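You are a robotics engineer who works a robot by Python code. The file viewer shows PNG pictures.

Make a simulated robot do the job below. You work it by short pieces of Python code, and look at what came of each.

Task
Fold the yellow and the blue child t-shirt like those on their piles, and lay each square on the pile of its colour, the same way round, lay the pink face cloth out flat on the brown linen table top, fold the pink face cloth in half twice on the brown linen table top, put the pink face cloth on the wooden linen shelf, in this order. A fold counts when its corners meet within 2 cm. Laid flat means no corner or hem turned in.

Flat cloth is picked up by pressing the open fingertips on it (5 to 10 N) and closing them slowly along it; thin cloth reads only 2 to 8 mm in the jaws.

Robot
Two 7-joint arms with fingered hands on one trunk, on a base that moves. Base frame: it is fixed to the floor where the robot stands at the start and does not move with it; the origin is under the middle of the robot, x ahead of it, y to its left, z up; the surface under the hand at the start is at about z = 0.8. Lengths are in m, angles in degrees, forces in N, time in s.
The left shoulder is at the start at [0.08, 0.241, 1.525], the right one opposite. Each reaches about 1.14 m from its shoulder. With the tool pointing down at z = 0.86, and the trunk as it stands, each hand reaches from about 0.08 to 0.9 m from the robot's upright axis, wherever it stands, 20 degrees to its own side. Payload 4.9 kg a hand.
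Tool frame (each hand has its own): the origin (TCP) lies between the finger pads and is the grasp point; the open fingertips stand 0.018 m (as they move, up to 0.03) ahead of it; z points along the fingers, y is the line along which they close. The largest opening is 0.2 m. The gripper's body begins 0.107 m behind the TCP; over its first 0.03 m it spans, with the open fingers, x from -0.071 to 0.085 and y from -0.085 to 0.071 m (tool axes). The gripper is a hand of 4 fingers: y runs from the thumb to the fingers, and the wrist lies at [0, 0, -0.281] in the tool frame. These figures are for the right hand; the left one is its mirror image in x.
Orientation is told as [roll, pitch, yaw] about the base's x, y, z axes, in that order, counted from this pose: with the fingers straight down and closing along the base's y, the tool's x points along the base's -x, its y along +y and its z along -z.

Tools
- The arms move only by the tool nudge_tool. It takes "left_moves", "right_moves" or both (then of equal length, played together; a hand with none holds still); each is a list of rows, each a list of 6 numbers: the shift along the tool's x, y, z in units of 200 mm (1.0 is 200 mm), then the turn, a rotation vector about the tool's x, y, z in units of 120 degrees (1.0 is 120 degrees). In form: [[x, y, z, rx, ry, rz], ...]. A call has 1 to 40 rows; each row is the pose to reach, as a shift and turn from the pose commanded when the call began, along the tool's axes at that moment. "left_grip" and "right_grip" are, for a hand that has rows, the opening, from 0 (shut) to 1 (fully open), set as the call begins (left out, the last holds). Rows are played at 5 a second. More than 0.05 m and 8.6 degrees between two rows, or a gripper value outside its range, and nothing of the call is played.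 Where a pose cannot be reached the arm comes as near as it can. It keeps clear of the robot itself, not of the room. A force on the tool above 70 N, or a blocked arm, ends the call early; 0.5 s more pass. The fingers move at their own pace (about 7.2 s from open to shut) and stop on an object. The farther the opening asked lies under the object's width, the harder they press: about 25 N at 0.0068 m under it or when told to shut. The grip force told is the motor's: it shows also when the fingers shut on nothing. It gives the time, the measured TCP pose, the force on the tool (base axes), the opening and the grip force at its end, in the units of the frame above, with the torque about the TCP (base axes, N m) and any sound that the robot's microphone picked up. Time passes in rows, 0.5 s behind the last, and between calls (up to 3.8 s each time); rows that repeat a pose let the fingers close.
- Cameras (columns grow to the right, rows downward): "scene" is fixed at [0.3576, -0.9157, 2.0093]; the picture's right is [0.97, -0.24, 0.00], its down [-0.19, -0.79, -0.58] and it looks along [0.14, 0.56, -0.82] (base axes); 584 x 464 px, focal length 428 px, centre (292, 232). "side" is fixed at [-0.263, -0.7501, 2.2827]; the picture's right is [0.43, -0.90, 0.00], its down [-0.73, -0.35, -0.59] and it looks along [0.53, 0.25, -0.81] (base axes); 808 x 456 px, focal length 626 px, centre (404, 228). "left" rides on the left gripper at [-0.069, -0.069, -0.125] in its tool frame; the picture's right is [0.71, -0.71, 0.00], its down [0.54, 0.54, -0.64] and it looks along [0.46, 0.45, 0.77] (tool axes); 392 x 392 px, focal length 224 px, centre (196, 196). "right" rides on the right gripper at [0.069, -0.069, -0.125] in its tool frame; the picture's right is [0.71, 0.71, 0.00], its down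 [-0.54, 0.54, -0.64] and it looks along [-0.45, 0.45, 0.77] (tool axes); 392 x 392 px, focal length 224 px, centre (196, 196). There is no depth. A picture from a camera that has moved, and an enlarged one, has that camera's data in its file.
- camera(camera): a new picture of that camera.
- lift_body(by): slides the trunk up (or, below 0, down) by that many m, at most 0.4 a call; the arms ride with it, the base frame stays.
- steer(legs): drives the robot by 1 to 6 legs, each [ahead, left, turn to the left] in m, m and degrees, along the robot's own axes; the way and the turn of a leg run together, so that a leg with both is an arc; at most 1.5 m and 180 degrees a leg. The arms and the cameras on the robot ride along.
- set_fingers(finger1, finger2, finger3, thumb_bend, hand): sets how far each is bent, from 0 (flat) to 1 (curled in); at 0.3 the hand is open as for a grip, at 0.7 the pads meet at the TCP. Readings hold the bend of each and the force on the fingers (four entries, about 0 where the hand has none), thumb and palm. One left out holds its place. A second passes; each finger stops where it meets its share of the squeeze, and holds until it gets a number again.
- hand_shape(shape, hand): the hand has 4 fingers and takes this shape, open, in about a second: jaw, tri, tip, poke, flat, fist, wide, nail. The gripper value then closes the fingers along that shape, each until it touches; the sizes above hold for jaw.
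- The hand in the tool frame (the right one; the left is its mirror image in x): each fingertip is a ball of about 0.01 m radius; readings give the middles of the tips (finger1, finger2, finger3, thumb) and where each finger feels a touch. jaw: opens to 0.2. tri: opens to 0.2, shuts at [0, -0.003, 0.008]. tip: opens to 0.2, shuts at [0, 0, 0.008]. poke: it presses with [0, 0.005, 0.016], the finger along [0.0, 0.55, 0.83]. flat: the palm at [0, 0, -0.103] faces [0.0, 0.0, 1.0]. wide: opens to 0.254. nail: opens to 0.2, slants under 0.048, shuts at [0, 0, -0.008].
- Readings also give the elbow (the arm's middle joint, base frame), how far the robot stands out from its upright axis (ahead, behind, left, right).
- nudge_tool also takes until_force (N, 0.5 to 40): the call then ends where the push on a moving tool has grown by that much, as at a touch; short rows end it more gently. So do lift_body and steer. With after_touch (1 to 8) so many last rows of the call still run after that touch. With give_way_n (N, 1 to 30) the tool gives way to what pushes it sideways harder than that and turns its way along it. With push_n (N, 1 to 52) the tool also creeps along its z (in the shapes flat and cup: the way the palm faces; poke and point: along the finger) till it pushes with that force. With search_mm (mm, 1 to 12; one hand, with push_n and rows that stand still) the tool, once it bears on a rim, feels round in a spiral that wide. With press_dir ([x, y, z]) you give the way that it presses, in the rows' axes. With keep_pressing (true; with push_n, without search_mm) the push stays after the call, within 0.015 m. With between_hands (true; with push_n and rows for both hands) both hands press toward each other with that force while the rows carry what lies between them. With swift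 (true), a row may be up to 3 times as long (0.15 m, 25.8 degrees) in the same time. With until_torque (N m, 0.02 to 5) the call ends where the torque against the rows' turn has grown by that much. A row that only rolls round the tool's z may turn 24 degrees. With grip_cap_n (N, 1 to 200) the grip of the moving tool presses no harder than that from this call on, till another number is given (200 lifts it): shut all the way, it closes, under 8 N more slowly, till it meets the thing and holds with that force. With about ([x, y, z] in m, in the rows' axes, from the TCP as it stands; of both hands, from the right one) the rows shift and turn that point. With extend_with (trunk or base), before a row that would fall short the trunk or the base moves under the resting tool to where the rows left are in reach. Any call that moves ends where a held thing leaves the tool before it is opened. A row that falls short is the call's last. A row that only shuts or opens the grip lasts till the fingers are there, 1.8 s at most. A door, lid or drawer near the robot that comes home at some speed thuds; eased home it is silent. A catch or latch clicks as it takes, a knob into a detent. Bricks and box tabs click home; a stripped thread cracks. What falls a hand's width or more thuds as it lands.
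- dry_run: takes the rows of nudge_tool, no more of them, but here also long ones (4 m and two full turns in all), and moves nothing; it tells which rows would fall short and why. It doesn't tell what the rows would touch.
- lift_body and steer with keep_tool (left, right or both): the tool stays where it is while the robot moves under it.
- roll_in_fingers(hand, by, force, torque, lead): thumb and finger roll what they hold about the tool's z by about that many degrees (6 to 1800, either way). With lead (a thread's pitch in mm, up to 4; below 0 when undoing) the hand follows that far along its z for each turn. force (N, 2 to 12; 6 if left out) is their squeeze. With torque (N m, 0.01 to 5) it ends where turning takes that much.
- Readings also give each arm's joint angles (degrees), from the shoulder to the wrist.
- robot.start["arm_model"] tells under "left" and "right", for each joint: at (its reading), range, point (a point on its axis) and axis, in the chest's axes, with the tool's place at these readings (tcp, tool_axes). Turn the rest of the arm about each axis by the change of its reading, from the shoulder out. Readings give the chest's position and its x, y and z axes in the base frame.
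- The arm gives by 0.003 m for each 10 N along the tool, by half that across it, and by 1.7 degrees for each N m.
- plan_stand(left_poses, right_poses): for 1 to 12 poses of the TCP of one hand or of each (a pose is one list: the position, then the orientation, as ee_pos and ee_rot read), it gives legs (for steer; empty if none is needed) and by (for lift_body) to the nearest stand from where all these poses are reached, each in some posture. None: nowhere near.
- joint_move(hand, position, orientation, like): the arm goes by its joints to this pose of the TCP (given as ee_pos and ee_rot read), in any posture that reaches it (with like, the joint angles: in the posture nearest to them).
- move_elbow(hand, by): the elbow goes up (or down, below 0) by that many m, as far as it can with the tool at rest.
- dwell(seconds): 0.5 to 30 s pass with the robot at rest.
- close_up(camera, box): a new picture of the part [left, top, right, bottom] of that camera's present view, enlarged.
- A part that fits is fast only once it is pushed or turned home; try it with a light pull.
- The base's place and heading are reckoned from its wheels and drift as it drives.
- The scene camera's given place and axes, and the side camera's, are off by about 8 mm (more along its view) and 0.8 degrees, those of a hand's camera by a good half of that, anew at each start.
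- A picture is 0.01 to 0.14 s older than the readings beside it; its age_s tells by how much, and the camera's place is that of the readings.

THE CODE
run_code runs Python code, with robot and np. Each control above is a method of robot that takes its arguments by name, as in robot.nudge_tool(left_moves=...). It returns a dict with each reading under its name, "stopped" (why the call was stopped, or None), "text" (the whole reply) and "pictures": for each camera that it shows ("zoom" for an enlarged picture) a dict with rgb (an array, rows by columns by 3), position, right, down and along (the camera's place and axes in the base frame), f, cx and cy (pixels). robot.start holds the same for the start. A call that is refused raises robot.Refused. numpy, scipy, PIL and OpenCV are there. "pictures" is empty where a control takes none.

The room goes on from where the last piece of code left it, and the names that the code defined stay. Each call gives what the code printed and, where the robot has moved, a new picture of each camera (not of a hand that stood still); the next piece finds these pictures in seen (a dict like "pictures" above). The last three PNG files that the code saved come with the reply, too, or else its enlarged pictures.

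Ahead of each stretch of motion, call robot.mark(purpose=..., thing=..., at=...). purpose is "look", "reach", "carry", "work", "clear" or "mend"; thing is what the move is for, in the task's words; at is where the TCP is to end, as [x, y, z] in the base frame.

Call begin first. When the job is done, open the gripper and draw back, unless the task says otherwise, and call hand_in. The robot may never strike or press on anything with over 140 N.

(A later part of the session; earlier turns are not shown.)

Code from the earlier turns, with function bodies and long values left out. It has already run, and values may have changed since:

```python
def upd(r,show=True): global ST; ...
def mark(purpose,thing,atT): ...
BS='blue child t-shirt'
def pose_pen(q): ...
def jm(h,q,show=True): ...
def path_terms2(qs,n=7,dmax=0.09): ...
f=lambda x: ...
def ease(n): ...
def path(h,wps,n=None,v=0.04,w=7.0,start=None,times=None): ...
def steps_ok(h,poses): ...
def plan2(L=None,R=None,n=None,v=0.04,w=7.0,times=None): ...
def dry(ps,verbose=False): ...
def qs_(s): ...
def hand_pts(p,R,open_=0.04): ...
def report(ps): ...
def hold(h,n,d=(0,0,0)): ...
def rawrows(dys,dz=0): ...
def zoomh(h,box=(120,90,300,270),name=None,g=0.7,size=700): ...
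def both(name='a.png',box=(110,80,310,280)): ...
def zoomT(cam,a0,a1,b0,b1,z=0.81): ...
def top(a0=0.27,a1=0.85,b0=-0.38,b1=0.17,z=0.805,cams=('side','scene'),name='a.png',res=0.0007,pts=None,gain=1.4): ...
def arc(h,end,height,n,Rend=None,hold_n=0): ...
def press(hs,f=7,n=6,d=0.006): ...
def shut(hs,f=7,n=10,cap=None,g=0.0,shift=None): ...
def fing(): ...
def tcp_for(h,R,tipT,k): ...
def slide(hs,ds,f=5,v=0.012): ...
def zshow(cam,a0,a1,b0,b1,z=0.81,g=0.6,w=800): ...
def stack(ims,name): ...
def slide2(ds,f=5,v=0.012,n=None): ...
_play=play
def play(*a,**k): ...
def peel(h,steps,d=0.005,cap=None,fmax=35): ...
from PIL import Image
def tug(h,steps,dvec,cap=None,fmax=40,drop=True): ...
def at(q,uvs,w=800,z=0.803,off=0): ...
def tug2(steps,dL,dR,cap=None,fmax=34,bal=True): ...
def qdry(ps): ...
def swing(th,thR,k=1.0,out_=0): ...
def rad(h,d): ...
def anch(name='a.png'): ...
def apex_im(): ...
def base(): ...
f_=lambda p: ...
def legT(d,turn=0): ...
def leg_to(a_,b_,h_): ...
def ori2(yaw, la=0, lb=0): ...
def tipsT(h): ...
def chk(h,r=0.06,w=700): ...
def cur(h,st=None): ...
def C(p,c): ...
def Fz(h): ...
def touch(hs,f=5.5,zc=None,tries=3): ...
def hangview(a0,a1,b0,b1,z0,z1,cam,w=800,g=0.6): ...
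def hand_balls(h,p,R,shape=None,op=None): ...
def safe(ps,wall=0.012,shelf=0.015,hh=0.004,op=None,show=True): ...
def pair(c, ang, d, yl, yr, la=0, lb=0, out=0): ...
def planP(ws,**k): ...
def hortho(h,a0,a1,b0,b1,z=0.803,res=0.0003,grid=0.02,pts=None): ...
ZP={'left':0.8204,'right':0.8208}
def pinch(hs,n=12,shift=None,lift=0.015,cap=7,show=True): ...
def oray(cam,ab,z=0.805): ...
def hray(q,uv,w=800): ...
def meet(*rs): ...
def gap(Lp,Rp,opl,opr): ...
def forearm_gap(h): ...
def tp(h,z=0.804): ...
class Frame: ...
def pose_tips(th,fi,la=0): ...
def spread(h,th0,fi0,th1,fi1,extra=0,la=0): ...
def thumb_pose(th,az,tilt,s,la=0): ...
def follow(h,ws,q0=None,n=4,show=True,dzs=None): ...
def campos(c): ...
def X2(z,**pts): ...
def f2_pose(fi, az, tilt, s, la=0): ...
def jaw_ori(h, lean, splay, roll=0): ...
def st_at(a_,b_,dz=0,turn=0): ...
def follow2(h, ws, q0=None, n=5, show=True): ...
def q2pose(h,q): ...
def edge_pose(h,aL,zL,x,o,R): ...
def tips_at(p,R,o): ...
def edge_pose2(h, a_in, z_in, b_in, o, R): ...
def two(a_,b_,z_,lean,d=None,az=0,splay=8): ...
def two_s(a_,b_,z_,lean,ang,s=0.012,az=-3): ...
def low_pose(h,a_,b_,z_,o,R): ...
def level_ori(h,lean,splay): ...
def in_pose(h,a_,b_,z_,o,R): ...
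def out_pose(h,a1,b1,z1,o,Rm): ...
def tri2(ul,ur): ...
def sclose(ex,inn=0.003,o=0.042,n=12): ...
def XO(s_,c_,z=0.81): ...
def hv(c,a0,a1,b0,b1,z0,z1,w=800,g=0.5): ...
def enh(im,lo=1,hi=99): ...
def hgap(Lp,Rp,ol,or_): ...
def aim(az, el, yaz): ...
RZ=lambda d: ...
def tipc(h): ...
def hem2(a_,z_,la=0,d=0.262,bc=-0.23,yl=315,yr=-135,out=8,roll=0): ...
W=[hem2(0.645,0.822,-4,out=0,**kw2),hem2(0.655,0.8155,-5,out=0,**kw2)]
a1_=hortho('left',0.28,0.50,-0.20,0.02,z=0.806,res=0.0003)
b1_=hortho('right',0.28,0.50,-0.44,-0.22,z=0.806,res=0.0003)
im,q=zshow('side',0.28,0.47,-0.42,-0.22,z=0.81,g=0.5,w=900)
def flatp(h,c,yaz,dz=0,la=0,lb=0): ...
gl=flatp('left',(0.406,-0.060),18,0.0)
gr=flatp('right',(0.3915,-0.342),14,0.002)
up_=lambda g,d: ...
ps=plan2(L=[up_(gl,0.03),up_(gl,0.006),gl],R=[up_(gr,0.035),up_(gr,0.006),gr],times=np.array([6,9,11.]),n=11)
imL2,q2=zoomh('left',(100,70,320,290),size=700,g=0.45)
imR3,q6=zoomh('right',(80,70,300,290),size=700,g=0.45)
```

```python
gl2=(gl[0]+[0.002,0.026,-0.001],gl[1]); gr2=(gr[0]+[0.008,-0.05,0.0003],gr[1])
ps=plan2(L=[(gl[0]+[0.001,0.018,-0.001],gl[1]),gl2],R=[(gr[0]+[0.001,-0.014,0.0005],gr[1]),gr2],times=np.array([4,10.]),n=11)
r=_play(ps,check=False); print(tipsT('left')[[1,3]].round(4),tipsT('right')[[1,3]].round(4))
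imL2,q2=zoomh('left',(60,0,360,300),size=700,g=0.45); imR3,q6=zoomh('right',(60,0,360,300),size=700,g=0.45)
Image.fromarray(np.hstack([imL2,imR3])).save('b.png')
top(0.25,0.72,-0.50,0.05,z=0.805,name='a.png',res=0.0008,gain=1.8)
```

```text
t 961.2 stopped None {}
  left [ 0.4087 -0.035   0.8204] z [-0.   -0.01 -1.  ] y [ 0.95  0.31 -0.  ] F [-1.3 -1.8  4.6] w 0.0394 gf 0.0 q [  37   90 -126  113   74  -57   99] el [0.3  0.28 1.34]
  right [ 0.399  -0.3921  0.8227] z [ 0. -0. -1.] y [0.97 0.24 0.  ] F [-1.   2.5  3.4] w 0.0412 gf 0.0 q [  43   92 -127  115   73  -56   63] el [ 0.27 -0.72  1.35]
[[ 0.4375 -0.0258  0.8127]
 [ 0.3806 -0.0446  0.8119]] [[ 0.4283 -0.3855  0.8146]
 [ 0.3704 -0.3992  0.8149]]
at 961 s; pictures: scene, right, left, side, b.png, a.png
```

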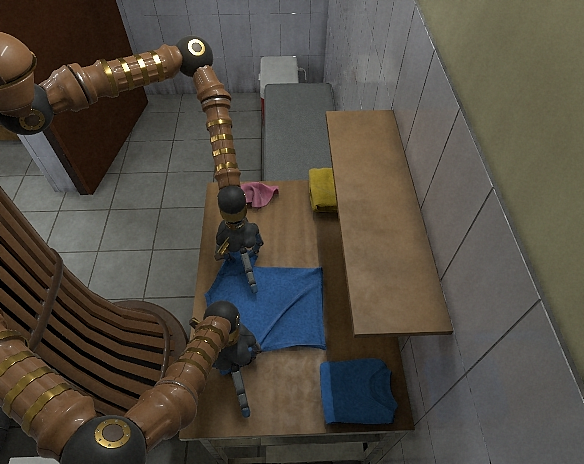

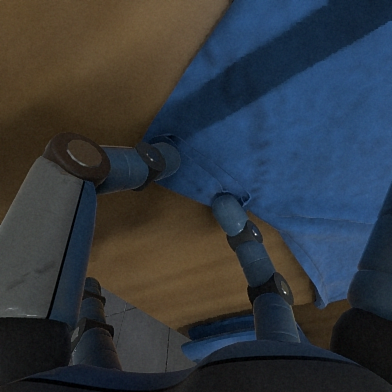

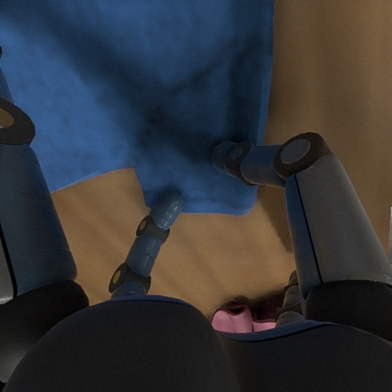

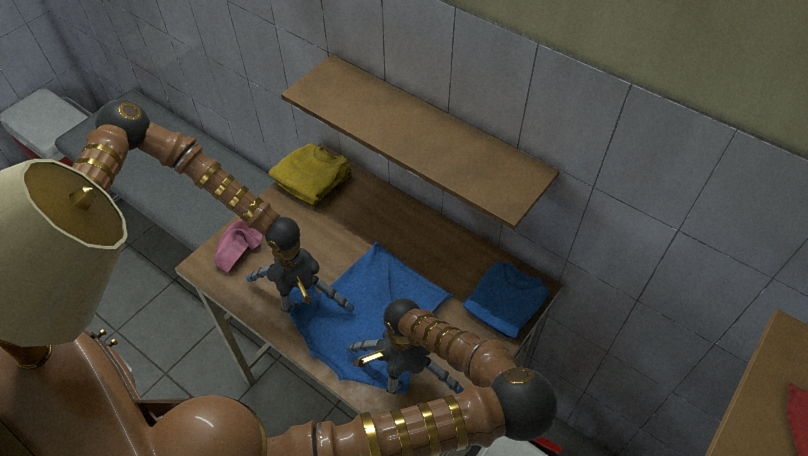

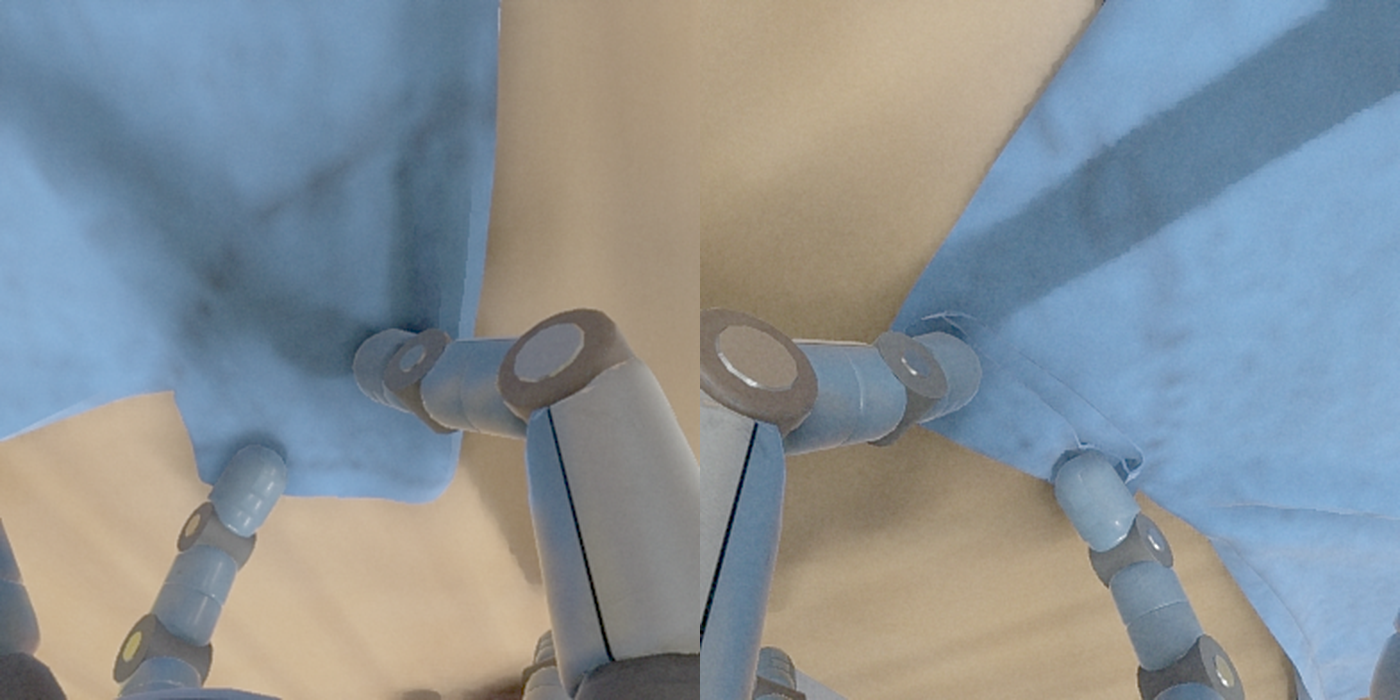

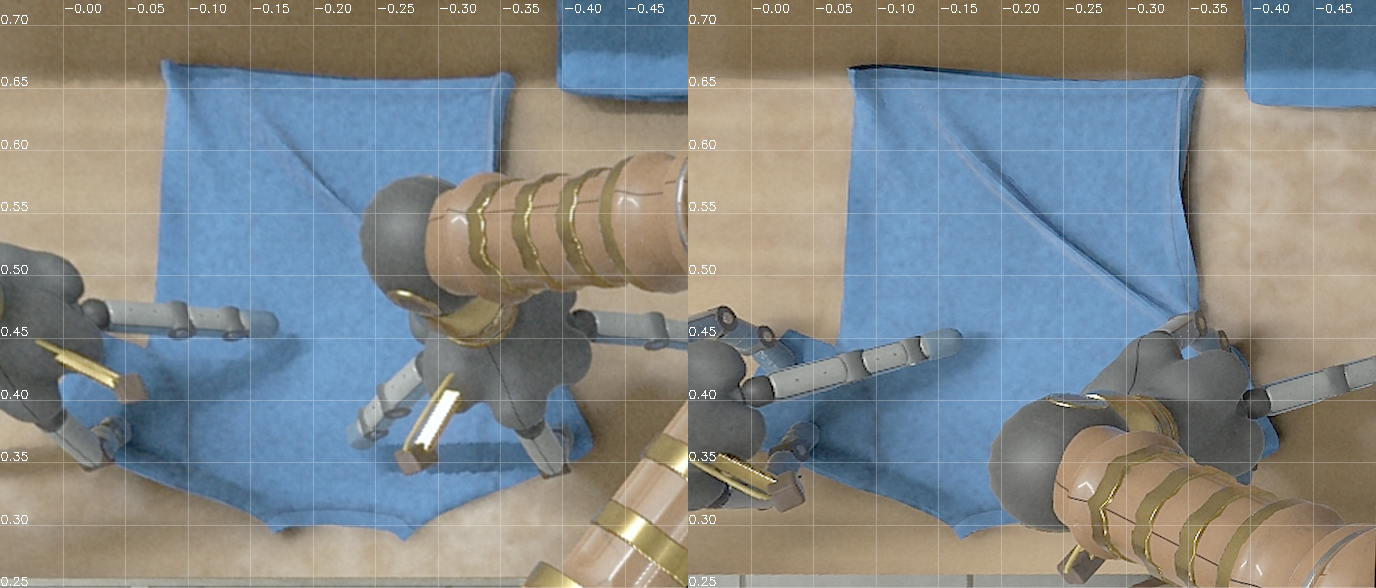

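```python
gr3=(gr2[0]+[0.008,-0.036,-0.0012],gr[1])
ps=plan2(L=[gl2],R=[gr3],n=8)
r=_play(ps,check=False)
imR1,q6=zoomh('right',(100,80,300,280),size=700,g=0.45)
ps=plan2(L=[up_(gl2,0.03)],R=[(gr3[0]+[0.002,-0.008,0.03],gr3[1])],n=4); r=_play(ps,check=False)
imR3,q6=zoomh('right',(100,40,340,280),size=700,g=0.45)
Image.fromarray(np.hstack([imR1,imR3])).save('b.png')
top(0.25,0.72,-0.50,0.05,z=0.805,name='a.png',res=0.0008,gain=1.8)
```

```text
t 963.3 stopped None {}
  left [ 0.4079 -0.0349  0.8201] z [-0.   -0.01 -1.  ] y [ 0.95  0.31 -0.  ] F [ 0.4 -1.7  5.8] w 0.0412 gf 0.1 q [  37   90 -126  113   74  -57   99] el [0.3  0.28 1.34]
  right [ 0.4071 -0.4277  0.8224] z [-0. -0. -1.] y [ 0.97  0.24 -0.  ] F [-2.2  1.9  1.9] w 0.0383 gf 0.2 q [  46   93 -128  114   75  -54   58] el [ 0.25 -0.74  1.36]
t 964.6 stopped None {}
  left [ 0.4076 -0.0326  0.8477] z [ 0.  0. -1.] y [0.95 0.31 0.  ] F [-0.5  1.5 -0.6] w 0.0395 gf 0.1 q [  38   93 -124  116   76  -58   99] el [0.3  0.29 1.36]
  right [ 0.4102 -0.4362  0.8515] z [ 0.    0.01 -1.  ] y [0.97 0.25 0.  ] F [-0.9  0.  -1.3] w 0.0396 gf 0.1 q [  48   96 -126  116   78  -55   56] el [ 0.24 -0.75  1.38]
at 965 s; pictures: scene, right, left, side, b.png, a.png
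```

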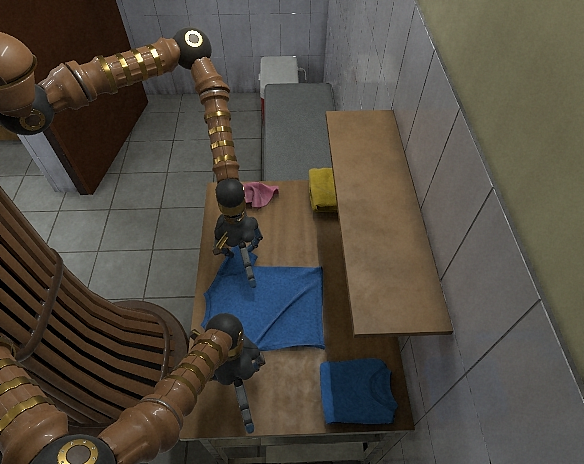

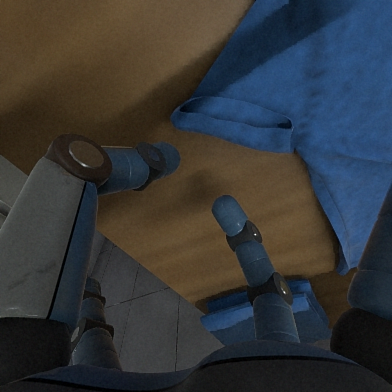

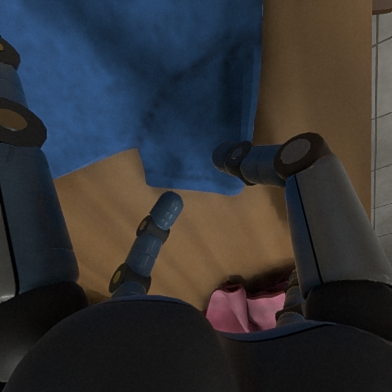

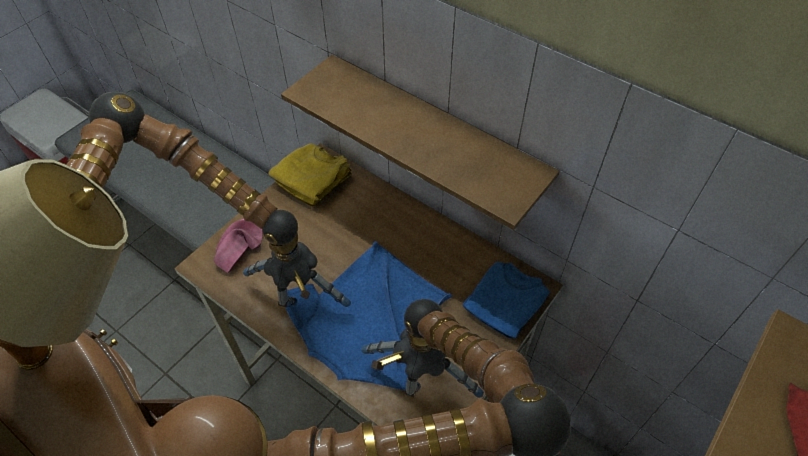

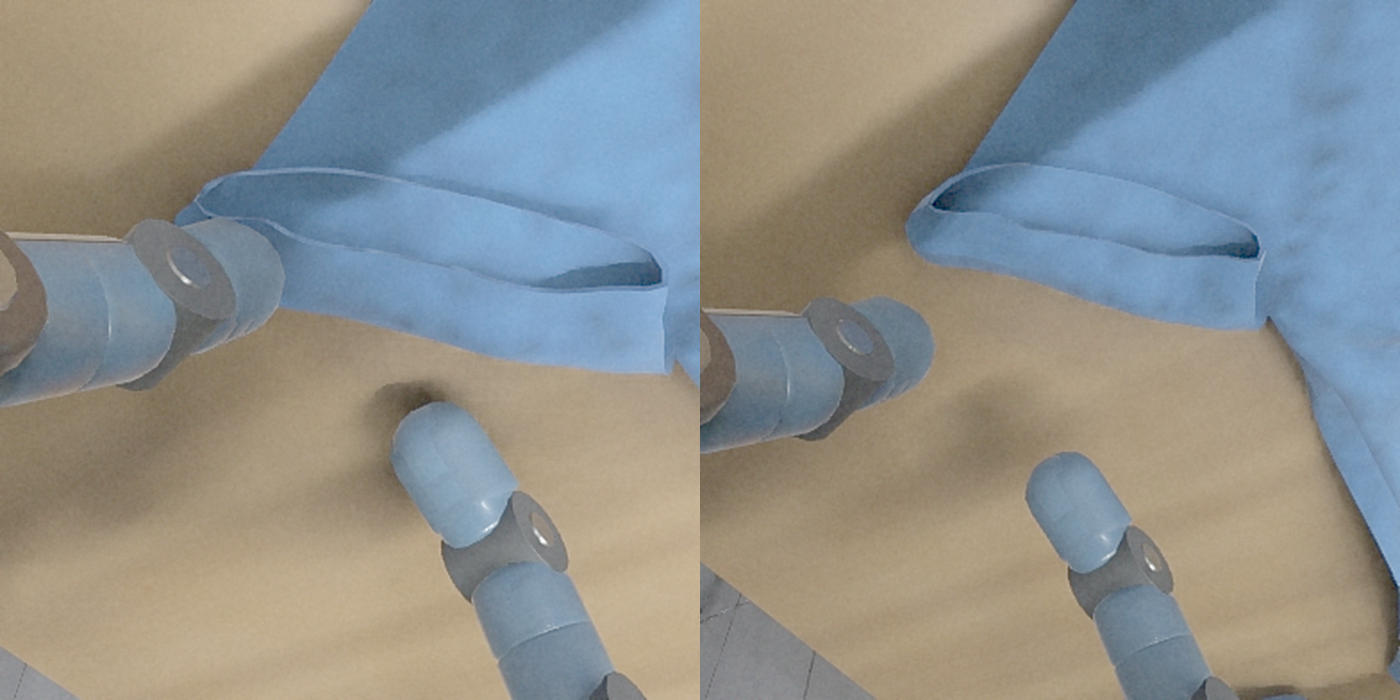

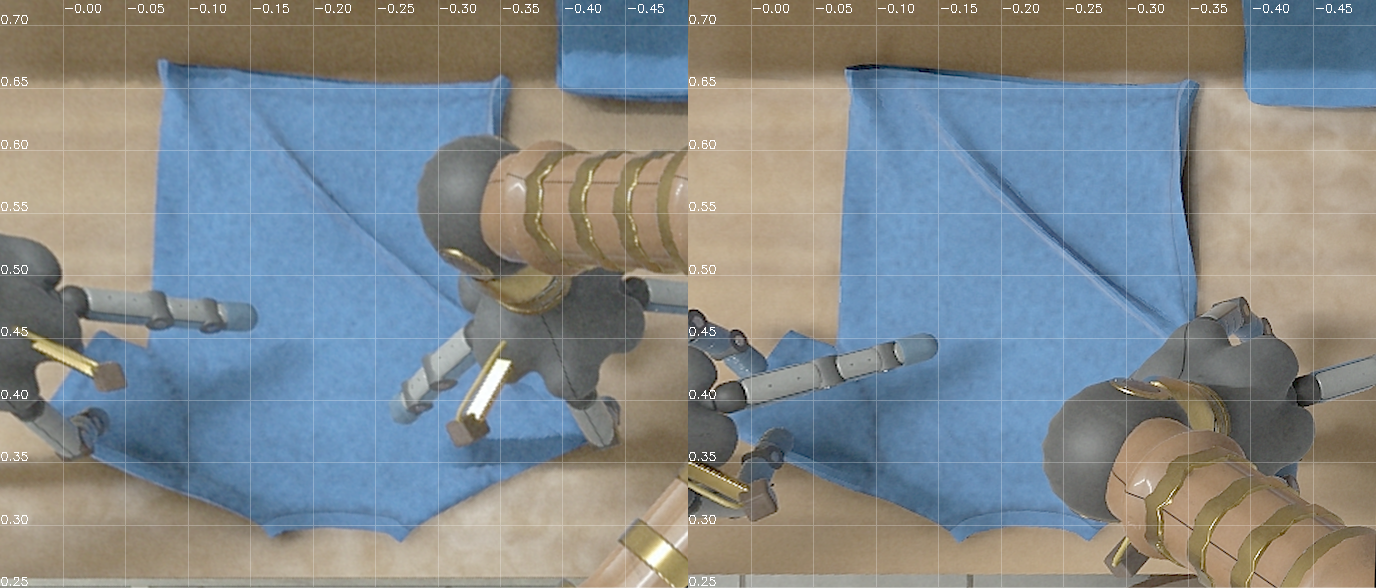

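```python
mark('reach',BS,[0.40,-0.40,0.83])
pl,Rl=cur('left'); pr,Rr=cur('right')
ps=plan2(L=[(np.array([0.43,-0.06,0.895]),ori2(265,0,0))],R=[(np.array([0.39,-0.43,0.90]),ori2(-53,0,0))],n=4); safe(ps); r=_play(ps,show=False)
upd(robot.hand_shape(shape='jaw',hand='left'),False); upd(robot.hand_shape(shape='jaw',hand='right'),False)
ps=plan2(L=[(np.array([0.47,-0.12,0.895]),ori2(200,0,0)),(np.array([0.53,-0.26,0.89]),ori2(135,-12,3))],R=[(np.array([0.35,-0.43,0.90]),ori2(12,0,0)),(np.array([0.325,-0.42,0.90]),ori2(78,0,-6))],w=8.3)
print(len(ps['left']),min(hgap(a_,b_,0.2-0.0055*k,0.2-0.0055*k) for k,(a_,b_) in enumerate(zip(ps['left'],ps['right']))))
r=_play(ps,lg=0.21,rg_=0.2,show=False)
r=upd(robot.steer(legs=[leg_to(-0.088,-0.195,0)])); print(base())
top(0.25,0.72,-0.50,0.05,z=0.805,name='a.png',res=0.0008,gain=1.8)
imL2,q2=zoomh('left',(0,0,392,392),size=800,g=0.45); imR3,q6=zoomh('right',(0,0,392,392),size=800,g=0.45)
Image.fromarray(np.hstack([imL2,imR3])).save('b.png')
```

```text
left 4 rows; wall gap 0.354 shelf gap 0.201 zmin 0.839
right 4 rows; wall gap 0.382 shelf gap 0.228 zmin 0.843
hand-hand gap 0.126
20 0.07642830170282887
t 974.7 stopped None {}
  left [ 0.5987 -0.2596  0.891 ] z [ 0.21 -0.06 -0.98] y [-0.7  -0.71 -0.11] F [-2.2  0.3 -0.5] w 0.0422 gf 0.0 q [  11   96 -121   96   79  -55  -45] el [0.44 0.09 1.38]
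  right [ 0.3948 -0.4203  0.9   ] z [ 0.    0.1  -0.99] y [-0.98  0.2   0.02] F [ 0.1 -0.1  1.2] w 0.0398 gf 0.0 q [  52  104 -128  132   75  -46  -89] el [ 0.28 -0.77  1.44]
(np.float64(-0.091), np.float64(-0.203), -0.1)
at 975 s; pictures: scene, right, left, side, a.png, b.png
```

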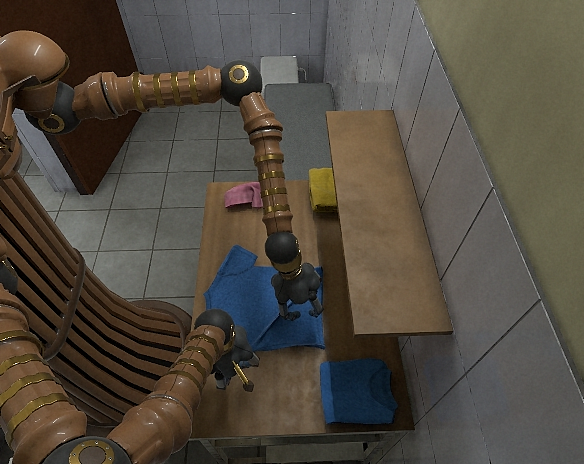

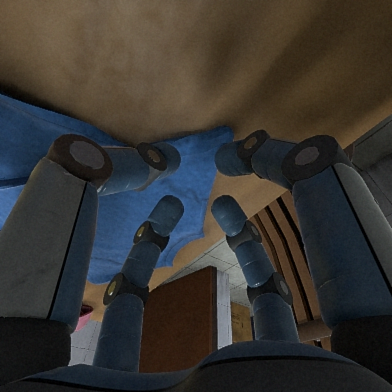

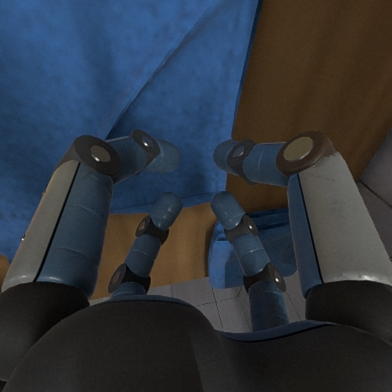

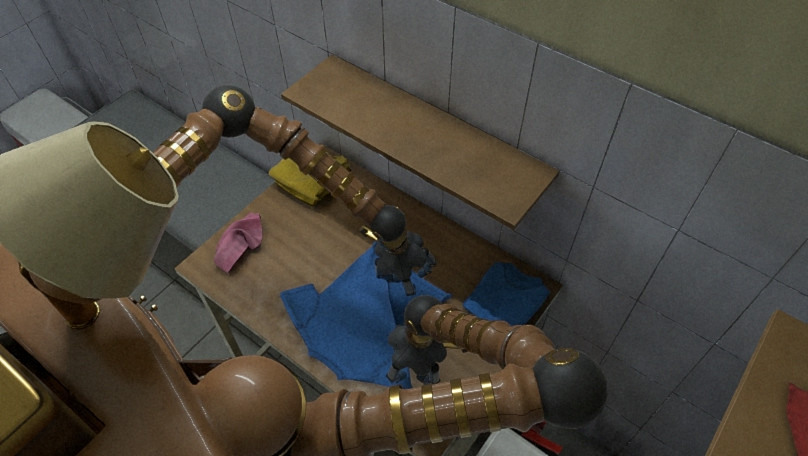

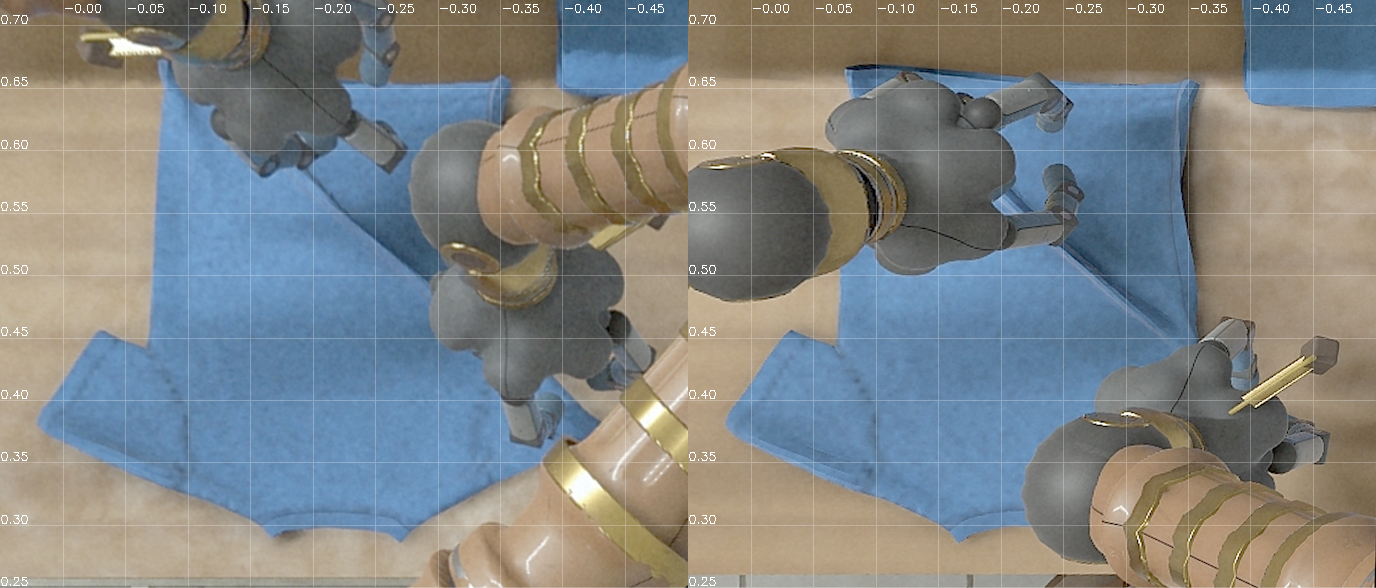

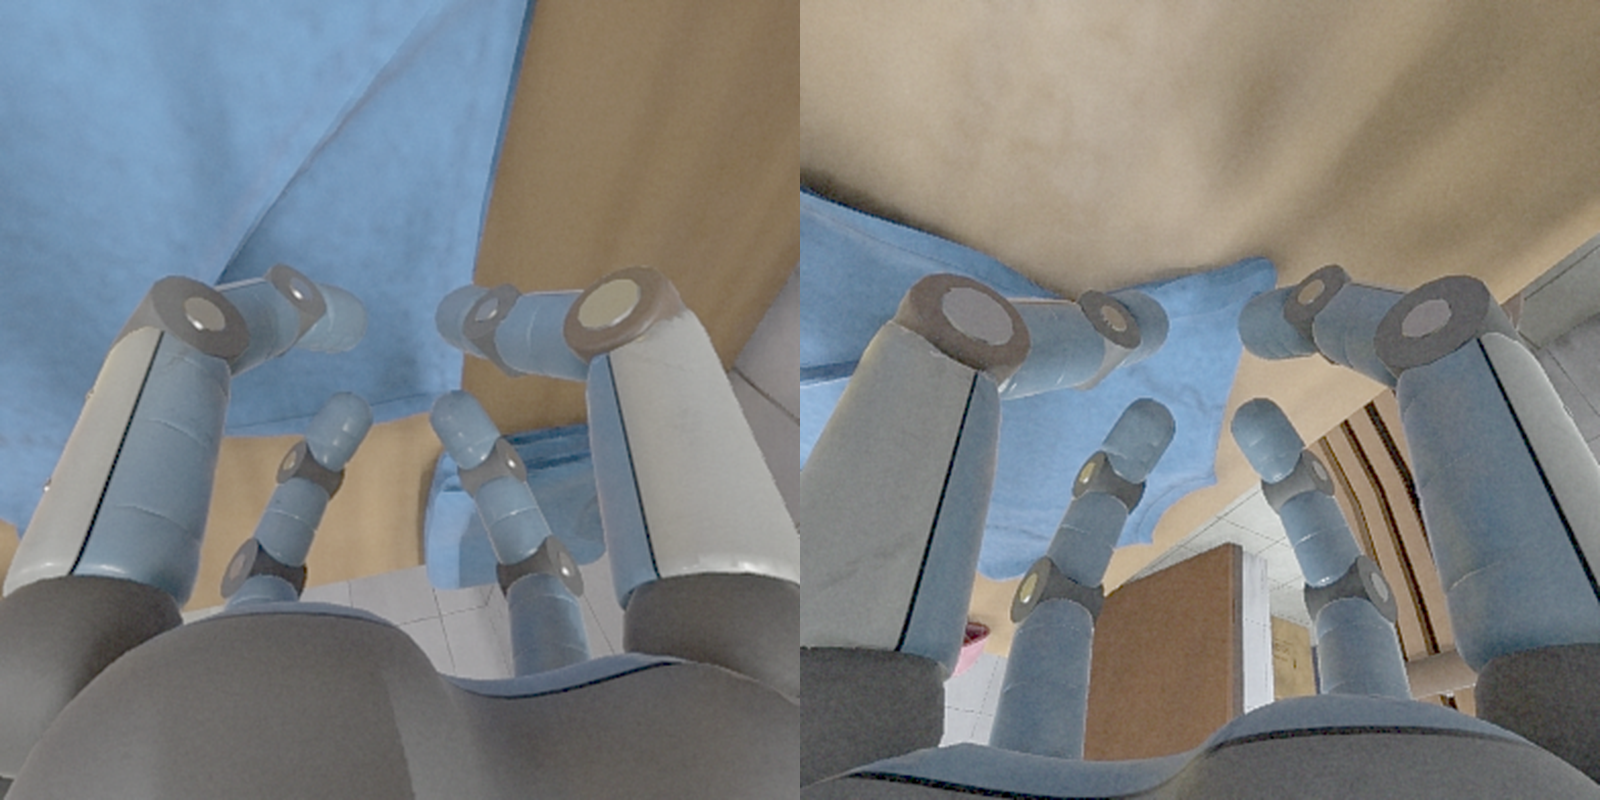

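```python
q6c=C(q6,'right'); q2c=C(q2,'left')
print('tips',at(q6c,[(411,481),(348,543)],800,0.803).round(4).tolist(),'Lcuff',at(q6c,[(205,578)],800,0.806).round(3))
print('pile',at(q2c,[(437,445)],800,0.80).round(4),'hem',at(q2c,[(462,395),(480,260),(530,10)],800,0.805).round(4).tolist())
a1_=hortho('left',0.50,0.72,-0.44,-0.18,z=0.805,res=0.00035); b1_=hortho('right',0.27,0.49,-0.48,-0.22,z=0.805,res=0.00035)
Image.fromarray(np.hstack([a1_,b1_])).save('c.png')
imR3,q7=zoomh('right',(120,105,260,215),size=900,g=0.45); Image.fromarray(imR3).save('b.png')
```

```text
tips [[0.2922, -0.2646, 0.803], [0.2841, -0.1456, 0.803]] Lcuff [[0.373 0.019 0.806]]
pile [[ 0.6441 -0.4025  0.8   ]] hem [[0.6568, -0.3508, 0.805], [0.6576, -0.2572, 0.805], [0.665, -0.1598, 0.805]]
at 975 s; pictures: c.png, b.png
```

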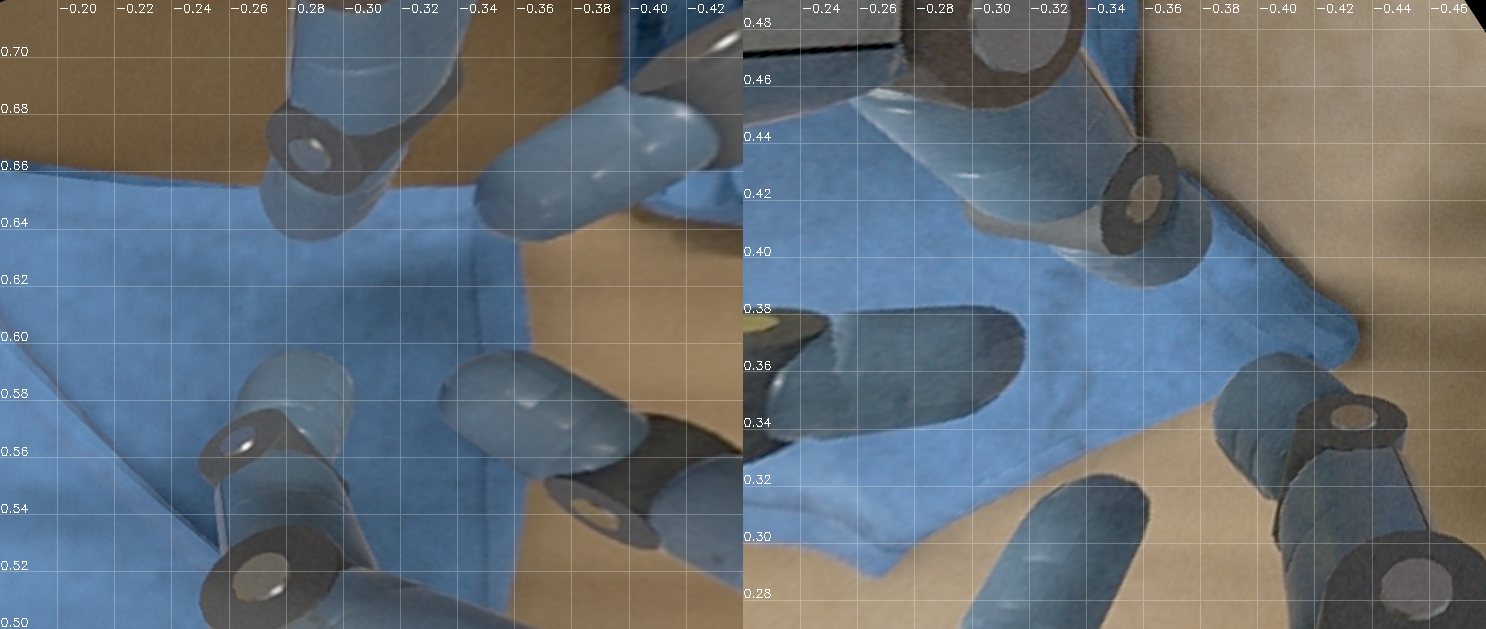

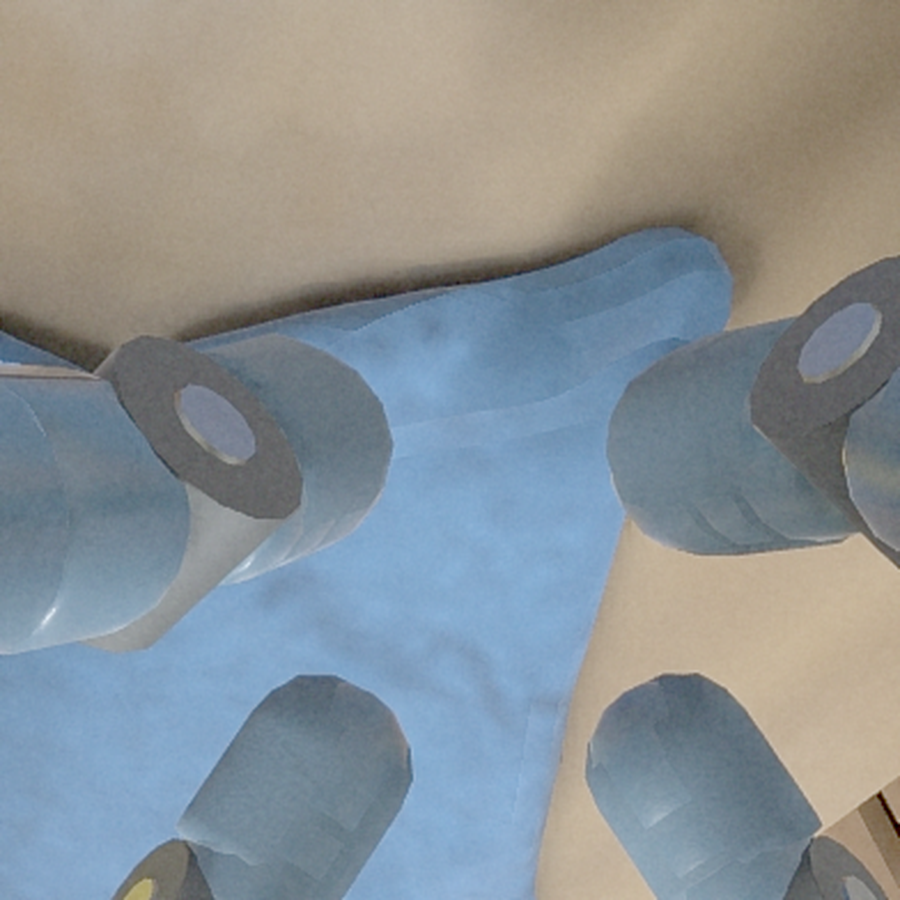

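```python
gl=(np.array([0.618,-0.31,ZP['left']+0.0003]),ori2(135,0,0)); gl2=(gl[0]+[0.013,-0.008,0],gl[1])
gr=(np.array([0.406,-0.393,0.8255]),ori2(85,0,0))
ps=plan2(L=[up_(gl,0.025),gl,gl2,up_(gl2,0.025)],R=[up_(gr,0.045),up_(gr,0.03),up_(gr,0.008),gr],times=np.array([5,9,14,17.]),n=17); safe(ps); print(forearm_gap('left'))
mark('work',BS,gl2[0])
r=_play(ps); print(tipsT('right').round(3))
imR3,q7=zoomh('right',(90,80,300,290),size=800,g=0.45); imL2,q2=zoomh('left',(0,0,300,300),size=800,g=0.45); Image.fromarray(np.hstack([imL2,imR3])).save('b.png')
top(0.25,0.72,-0.50,0.05,z=0.805,name='a.png',res=0.0008,gain=1.8)
```

```text
left 17 rows; wall gap 0.174 shelf gap 0.024 zmin 0.803
right 17 rows; wall gap 0.378 shelf gap 0.226 zmin 0.807
hand-hand gap 0.067
0.091
t 979.3 stopped None {}
  left [ 0.6308 -0.3184  0.8453] z [-0. -0. -1.] y [-0.71 -0.71  0.01] F [-0.7 -1.3 -0.2] w 0.0421 gf 0.0 q [   0   86 -116   67   96  -64  -68] el [ 0.44 -0.    1.31]
  right [ 0.406  -0.392   0.8257] z [-0.  0. -1.] y [-1.    0.09  0.  ] F [-1.2 -0.3  0.8] w 0.0398 gf 0.0 q [  43   94 -131  124   67  -54  -88] el [ 0.34 -0.73  1.36]
[[ 0.403 -0.422  0.818]
 [ 0.377 -0.389  0.818]
 [ 0.408 -0.363  0.818]
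 [ 0.436 -0.395  0.818]]
at 979 s; pictures: scene, right, left, side, b.png, a.png
```

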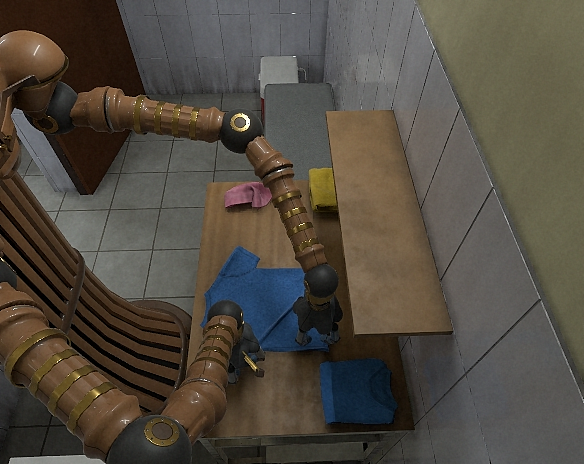

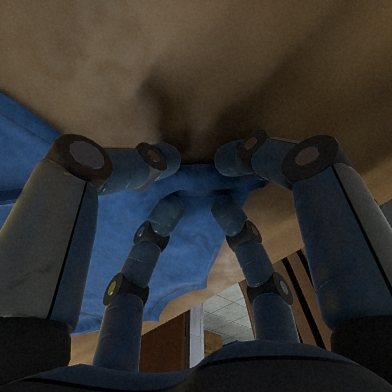

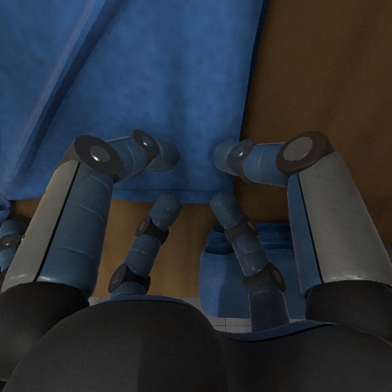

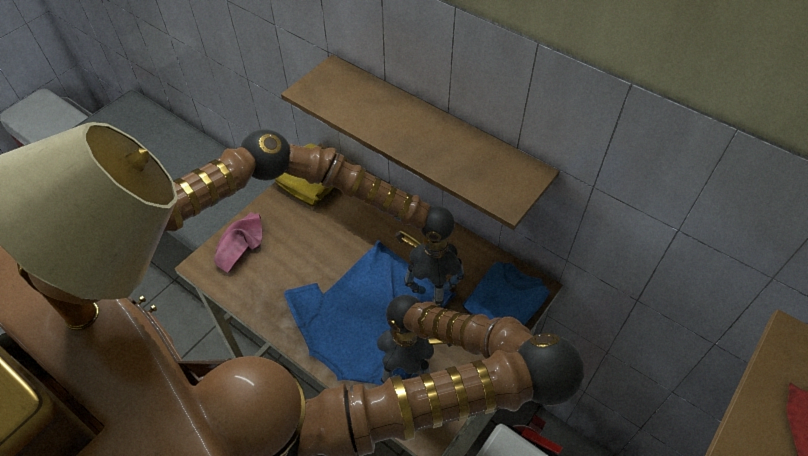

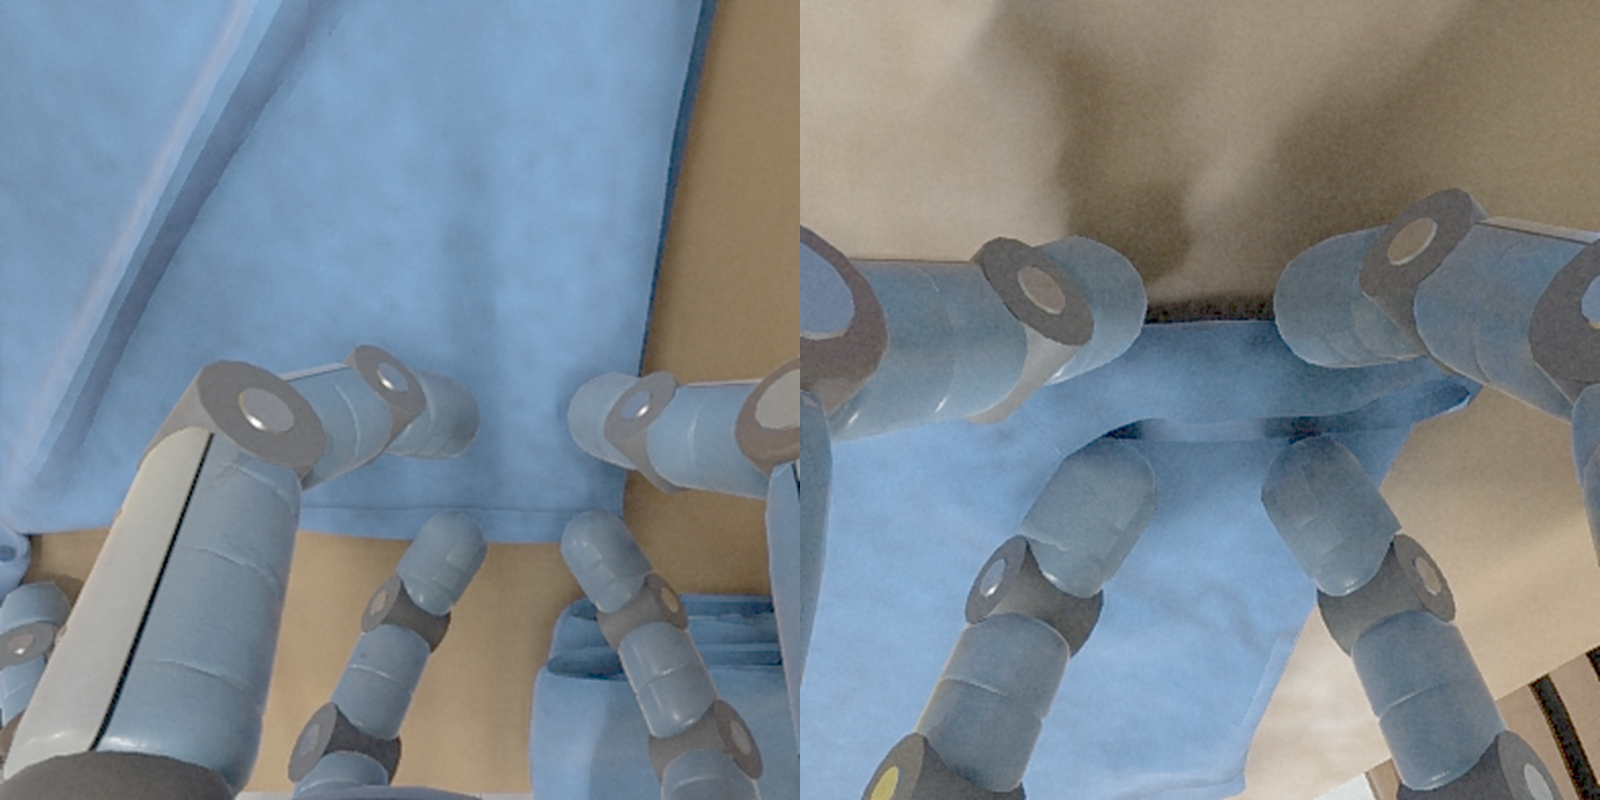

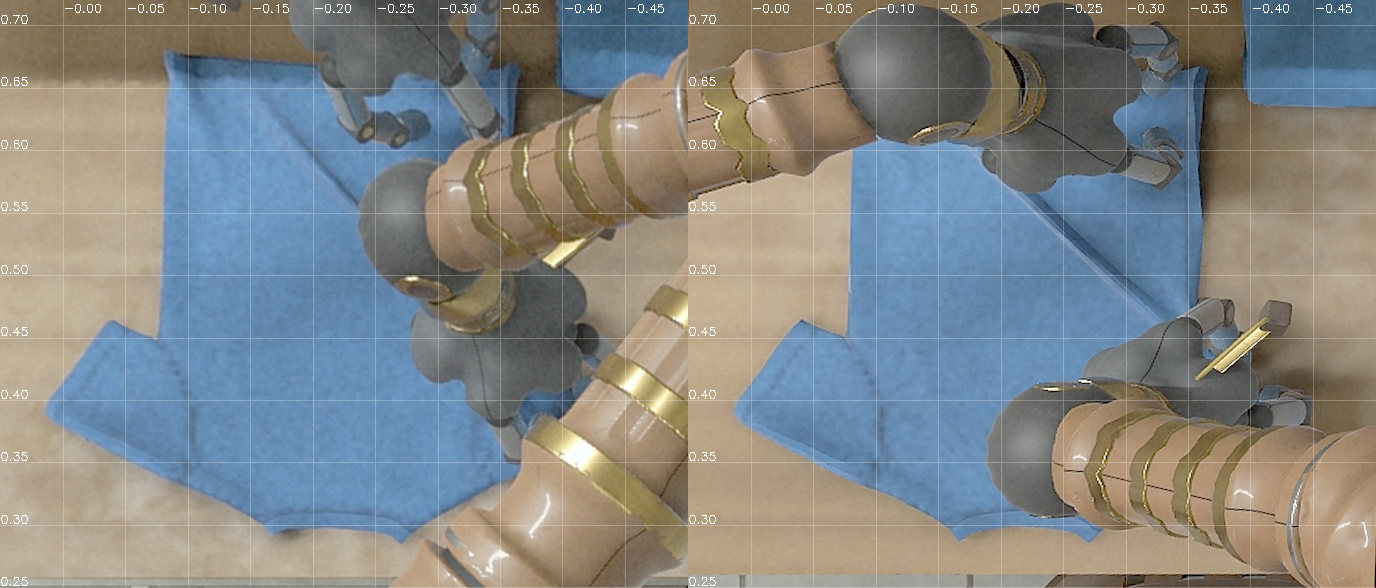

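```python
p,Rm=cur('right')
ps={'right':[(gr[0]+np.array([0.0,0.001,0.003])*np.clip((k-3)/4,0,1),gr[1]) for k in range(10)]}
ps['left']=path('left',[(np.array([0.62,-0.225,0.89]),ori2(135,-14,8))],n=10); safe(ps)
mark('work',BS,[0.406,-0.21,0.83])
r=_play(ps,rg_=0,check=False,grip_cap_n=8,show=False); fing()
def tippose(c,Rm): return np.array(c,float)-Rm[:,2]*0.012,Rm
A_=[tippose((0.406,-0.388,0.845),ori2(78,0,-4)),tippose((0.405,-0.355,0.878),ori2(63,5,-5))]
ps=plan2(R=A_,v=0.018); r=_play(ps)
imR3,q7=zoomh('right',(40,80,340,380),size=800,g=0.45); imL2,q2=zoomh('left',(0,60,300,360),size=800,g=0.45); Image.fromarray(np.hstack([imL2,imR3])).save('b.png')
```

```text
right 10 rows; wall gap 0.378 shelf gap 0.234 zmin 0.807
left 10 rows; wall gap 0.176 shelf gap 0.026 zmin 0.830
hand-hand gap 0.076
  left ff [0.0, 0.0, 0.0, 0.0, 0.0, 0.0] tips [[-30, 0, 8], [0, 31, 8], [30, 0, 8], [0, -31, 8]]
  right ff [0.0, 0.1, 0.0, 0.1, 0.0, 0.1] tips [[13, 0, 10], [-1, 12, 12], [-14, 4, 11], [0, -6, 12]]
t 983.5 stopped None {}
  left [ 0.6201 -0.2249  0.891 ] z [ 0.24 -0.13 -0.96] y [-0.7  -0.71 -0.08] F [-1.2 -1.2 -0.7] w 0.0421 gf 0.1 q [  17   95 -121   98   75  -49  -46] el [0.43 0.14 1.38]
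  right [ 0.4051 -0.3563  0.8902] z [-0.09  0.08 -0.99] y [-0.89  0.45  0.11] F [-1.   0.5 -0.1] w 0.0 gf 7.4 q [  46   96 -122  126   81  -57  -75] el [ 0.33 -0.74  1.38]
at 984 s; pictures: scene, right, left, side, b.png
```

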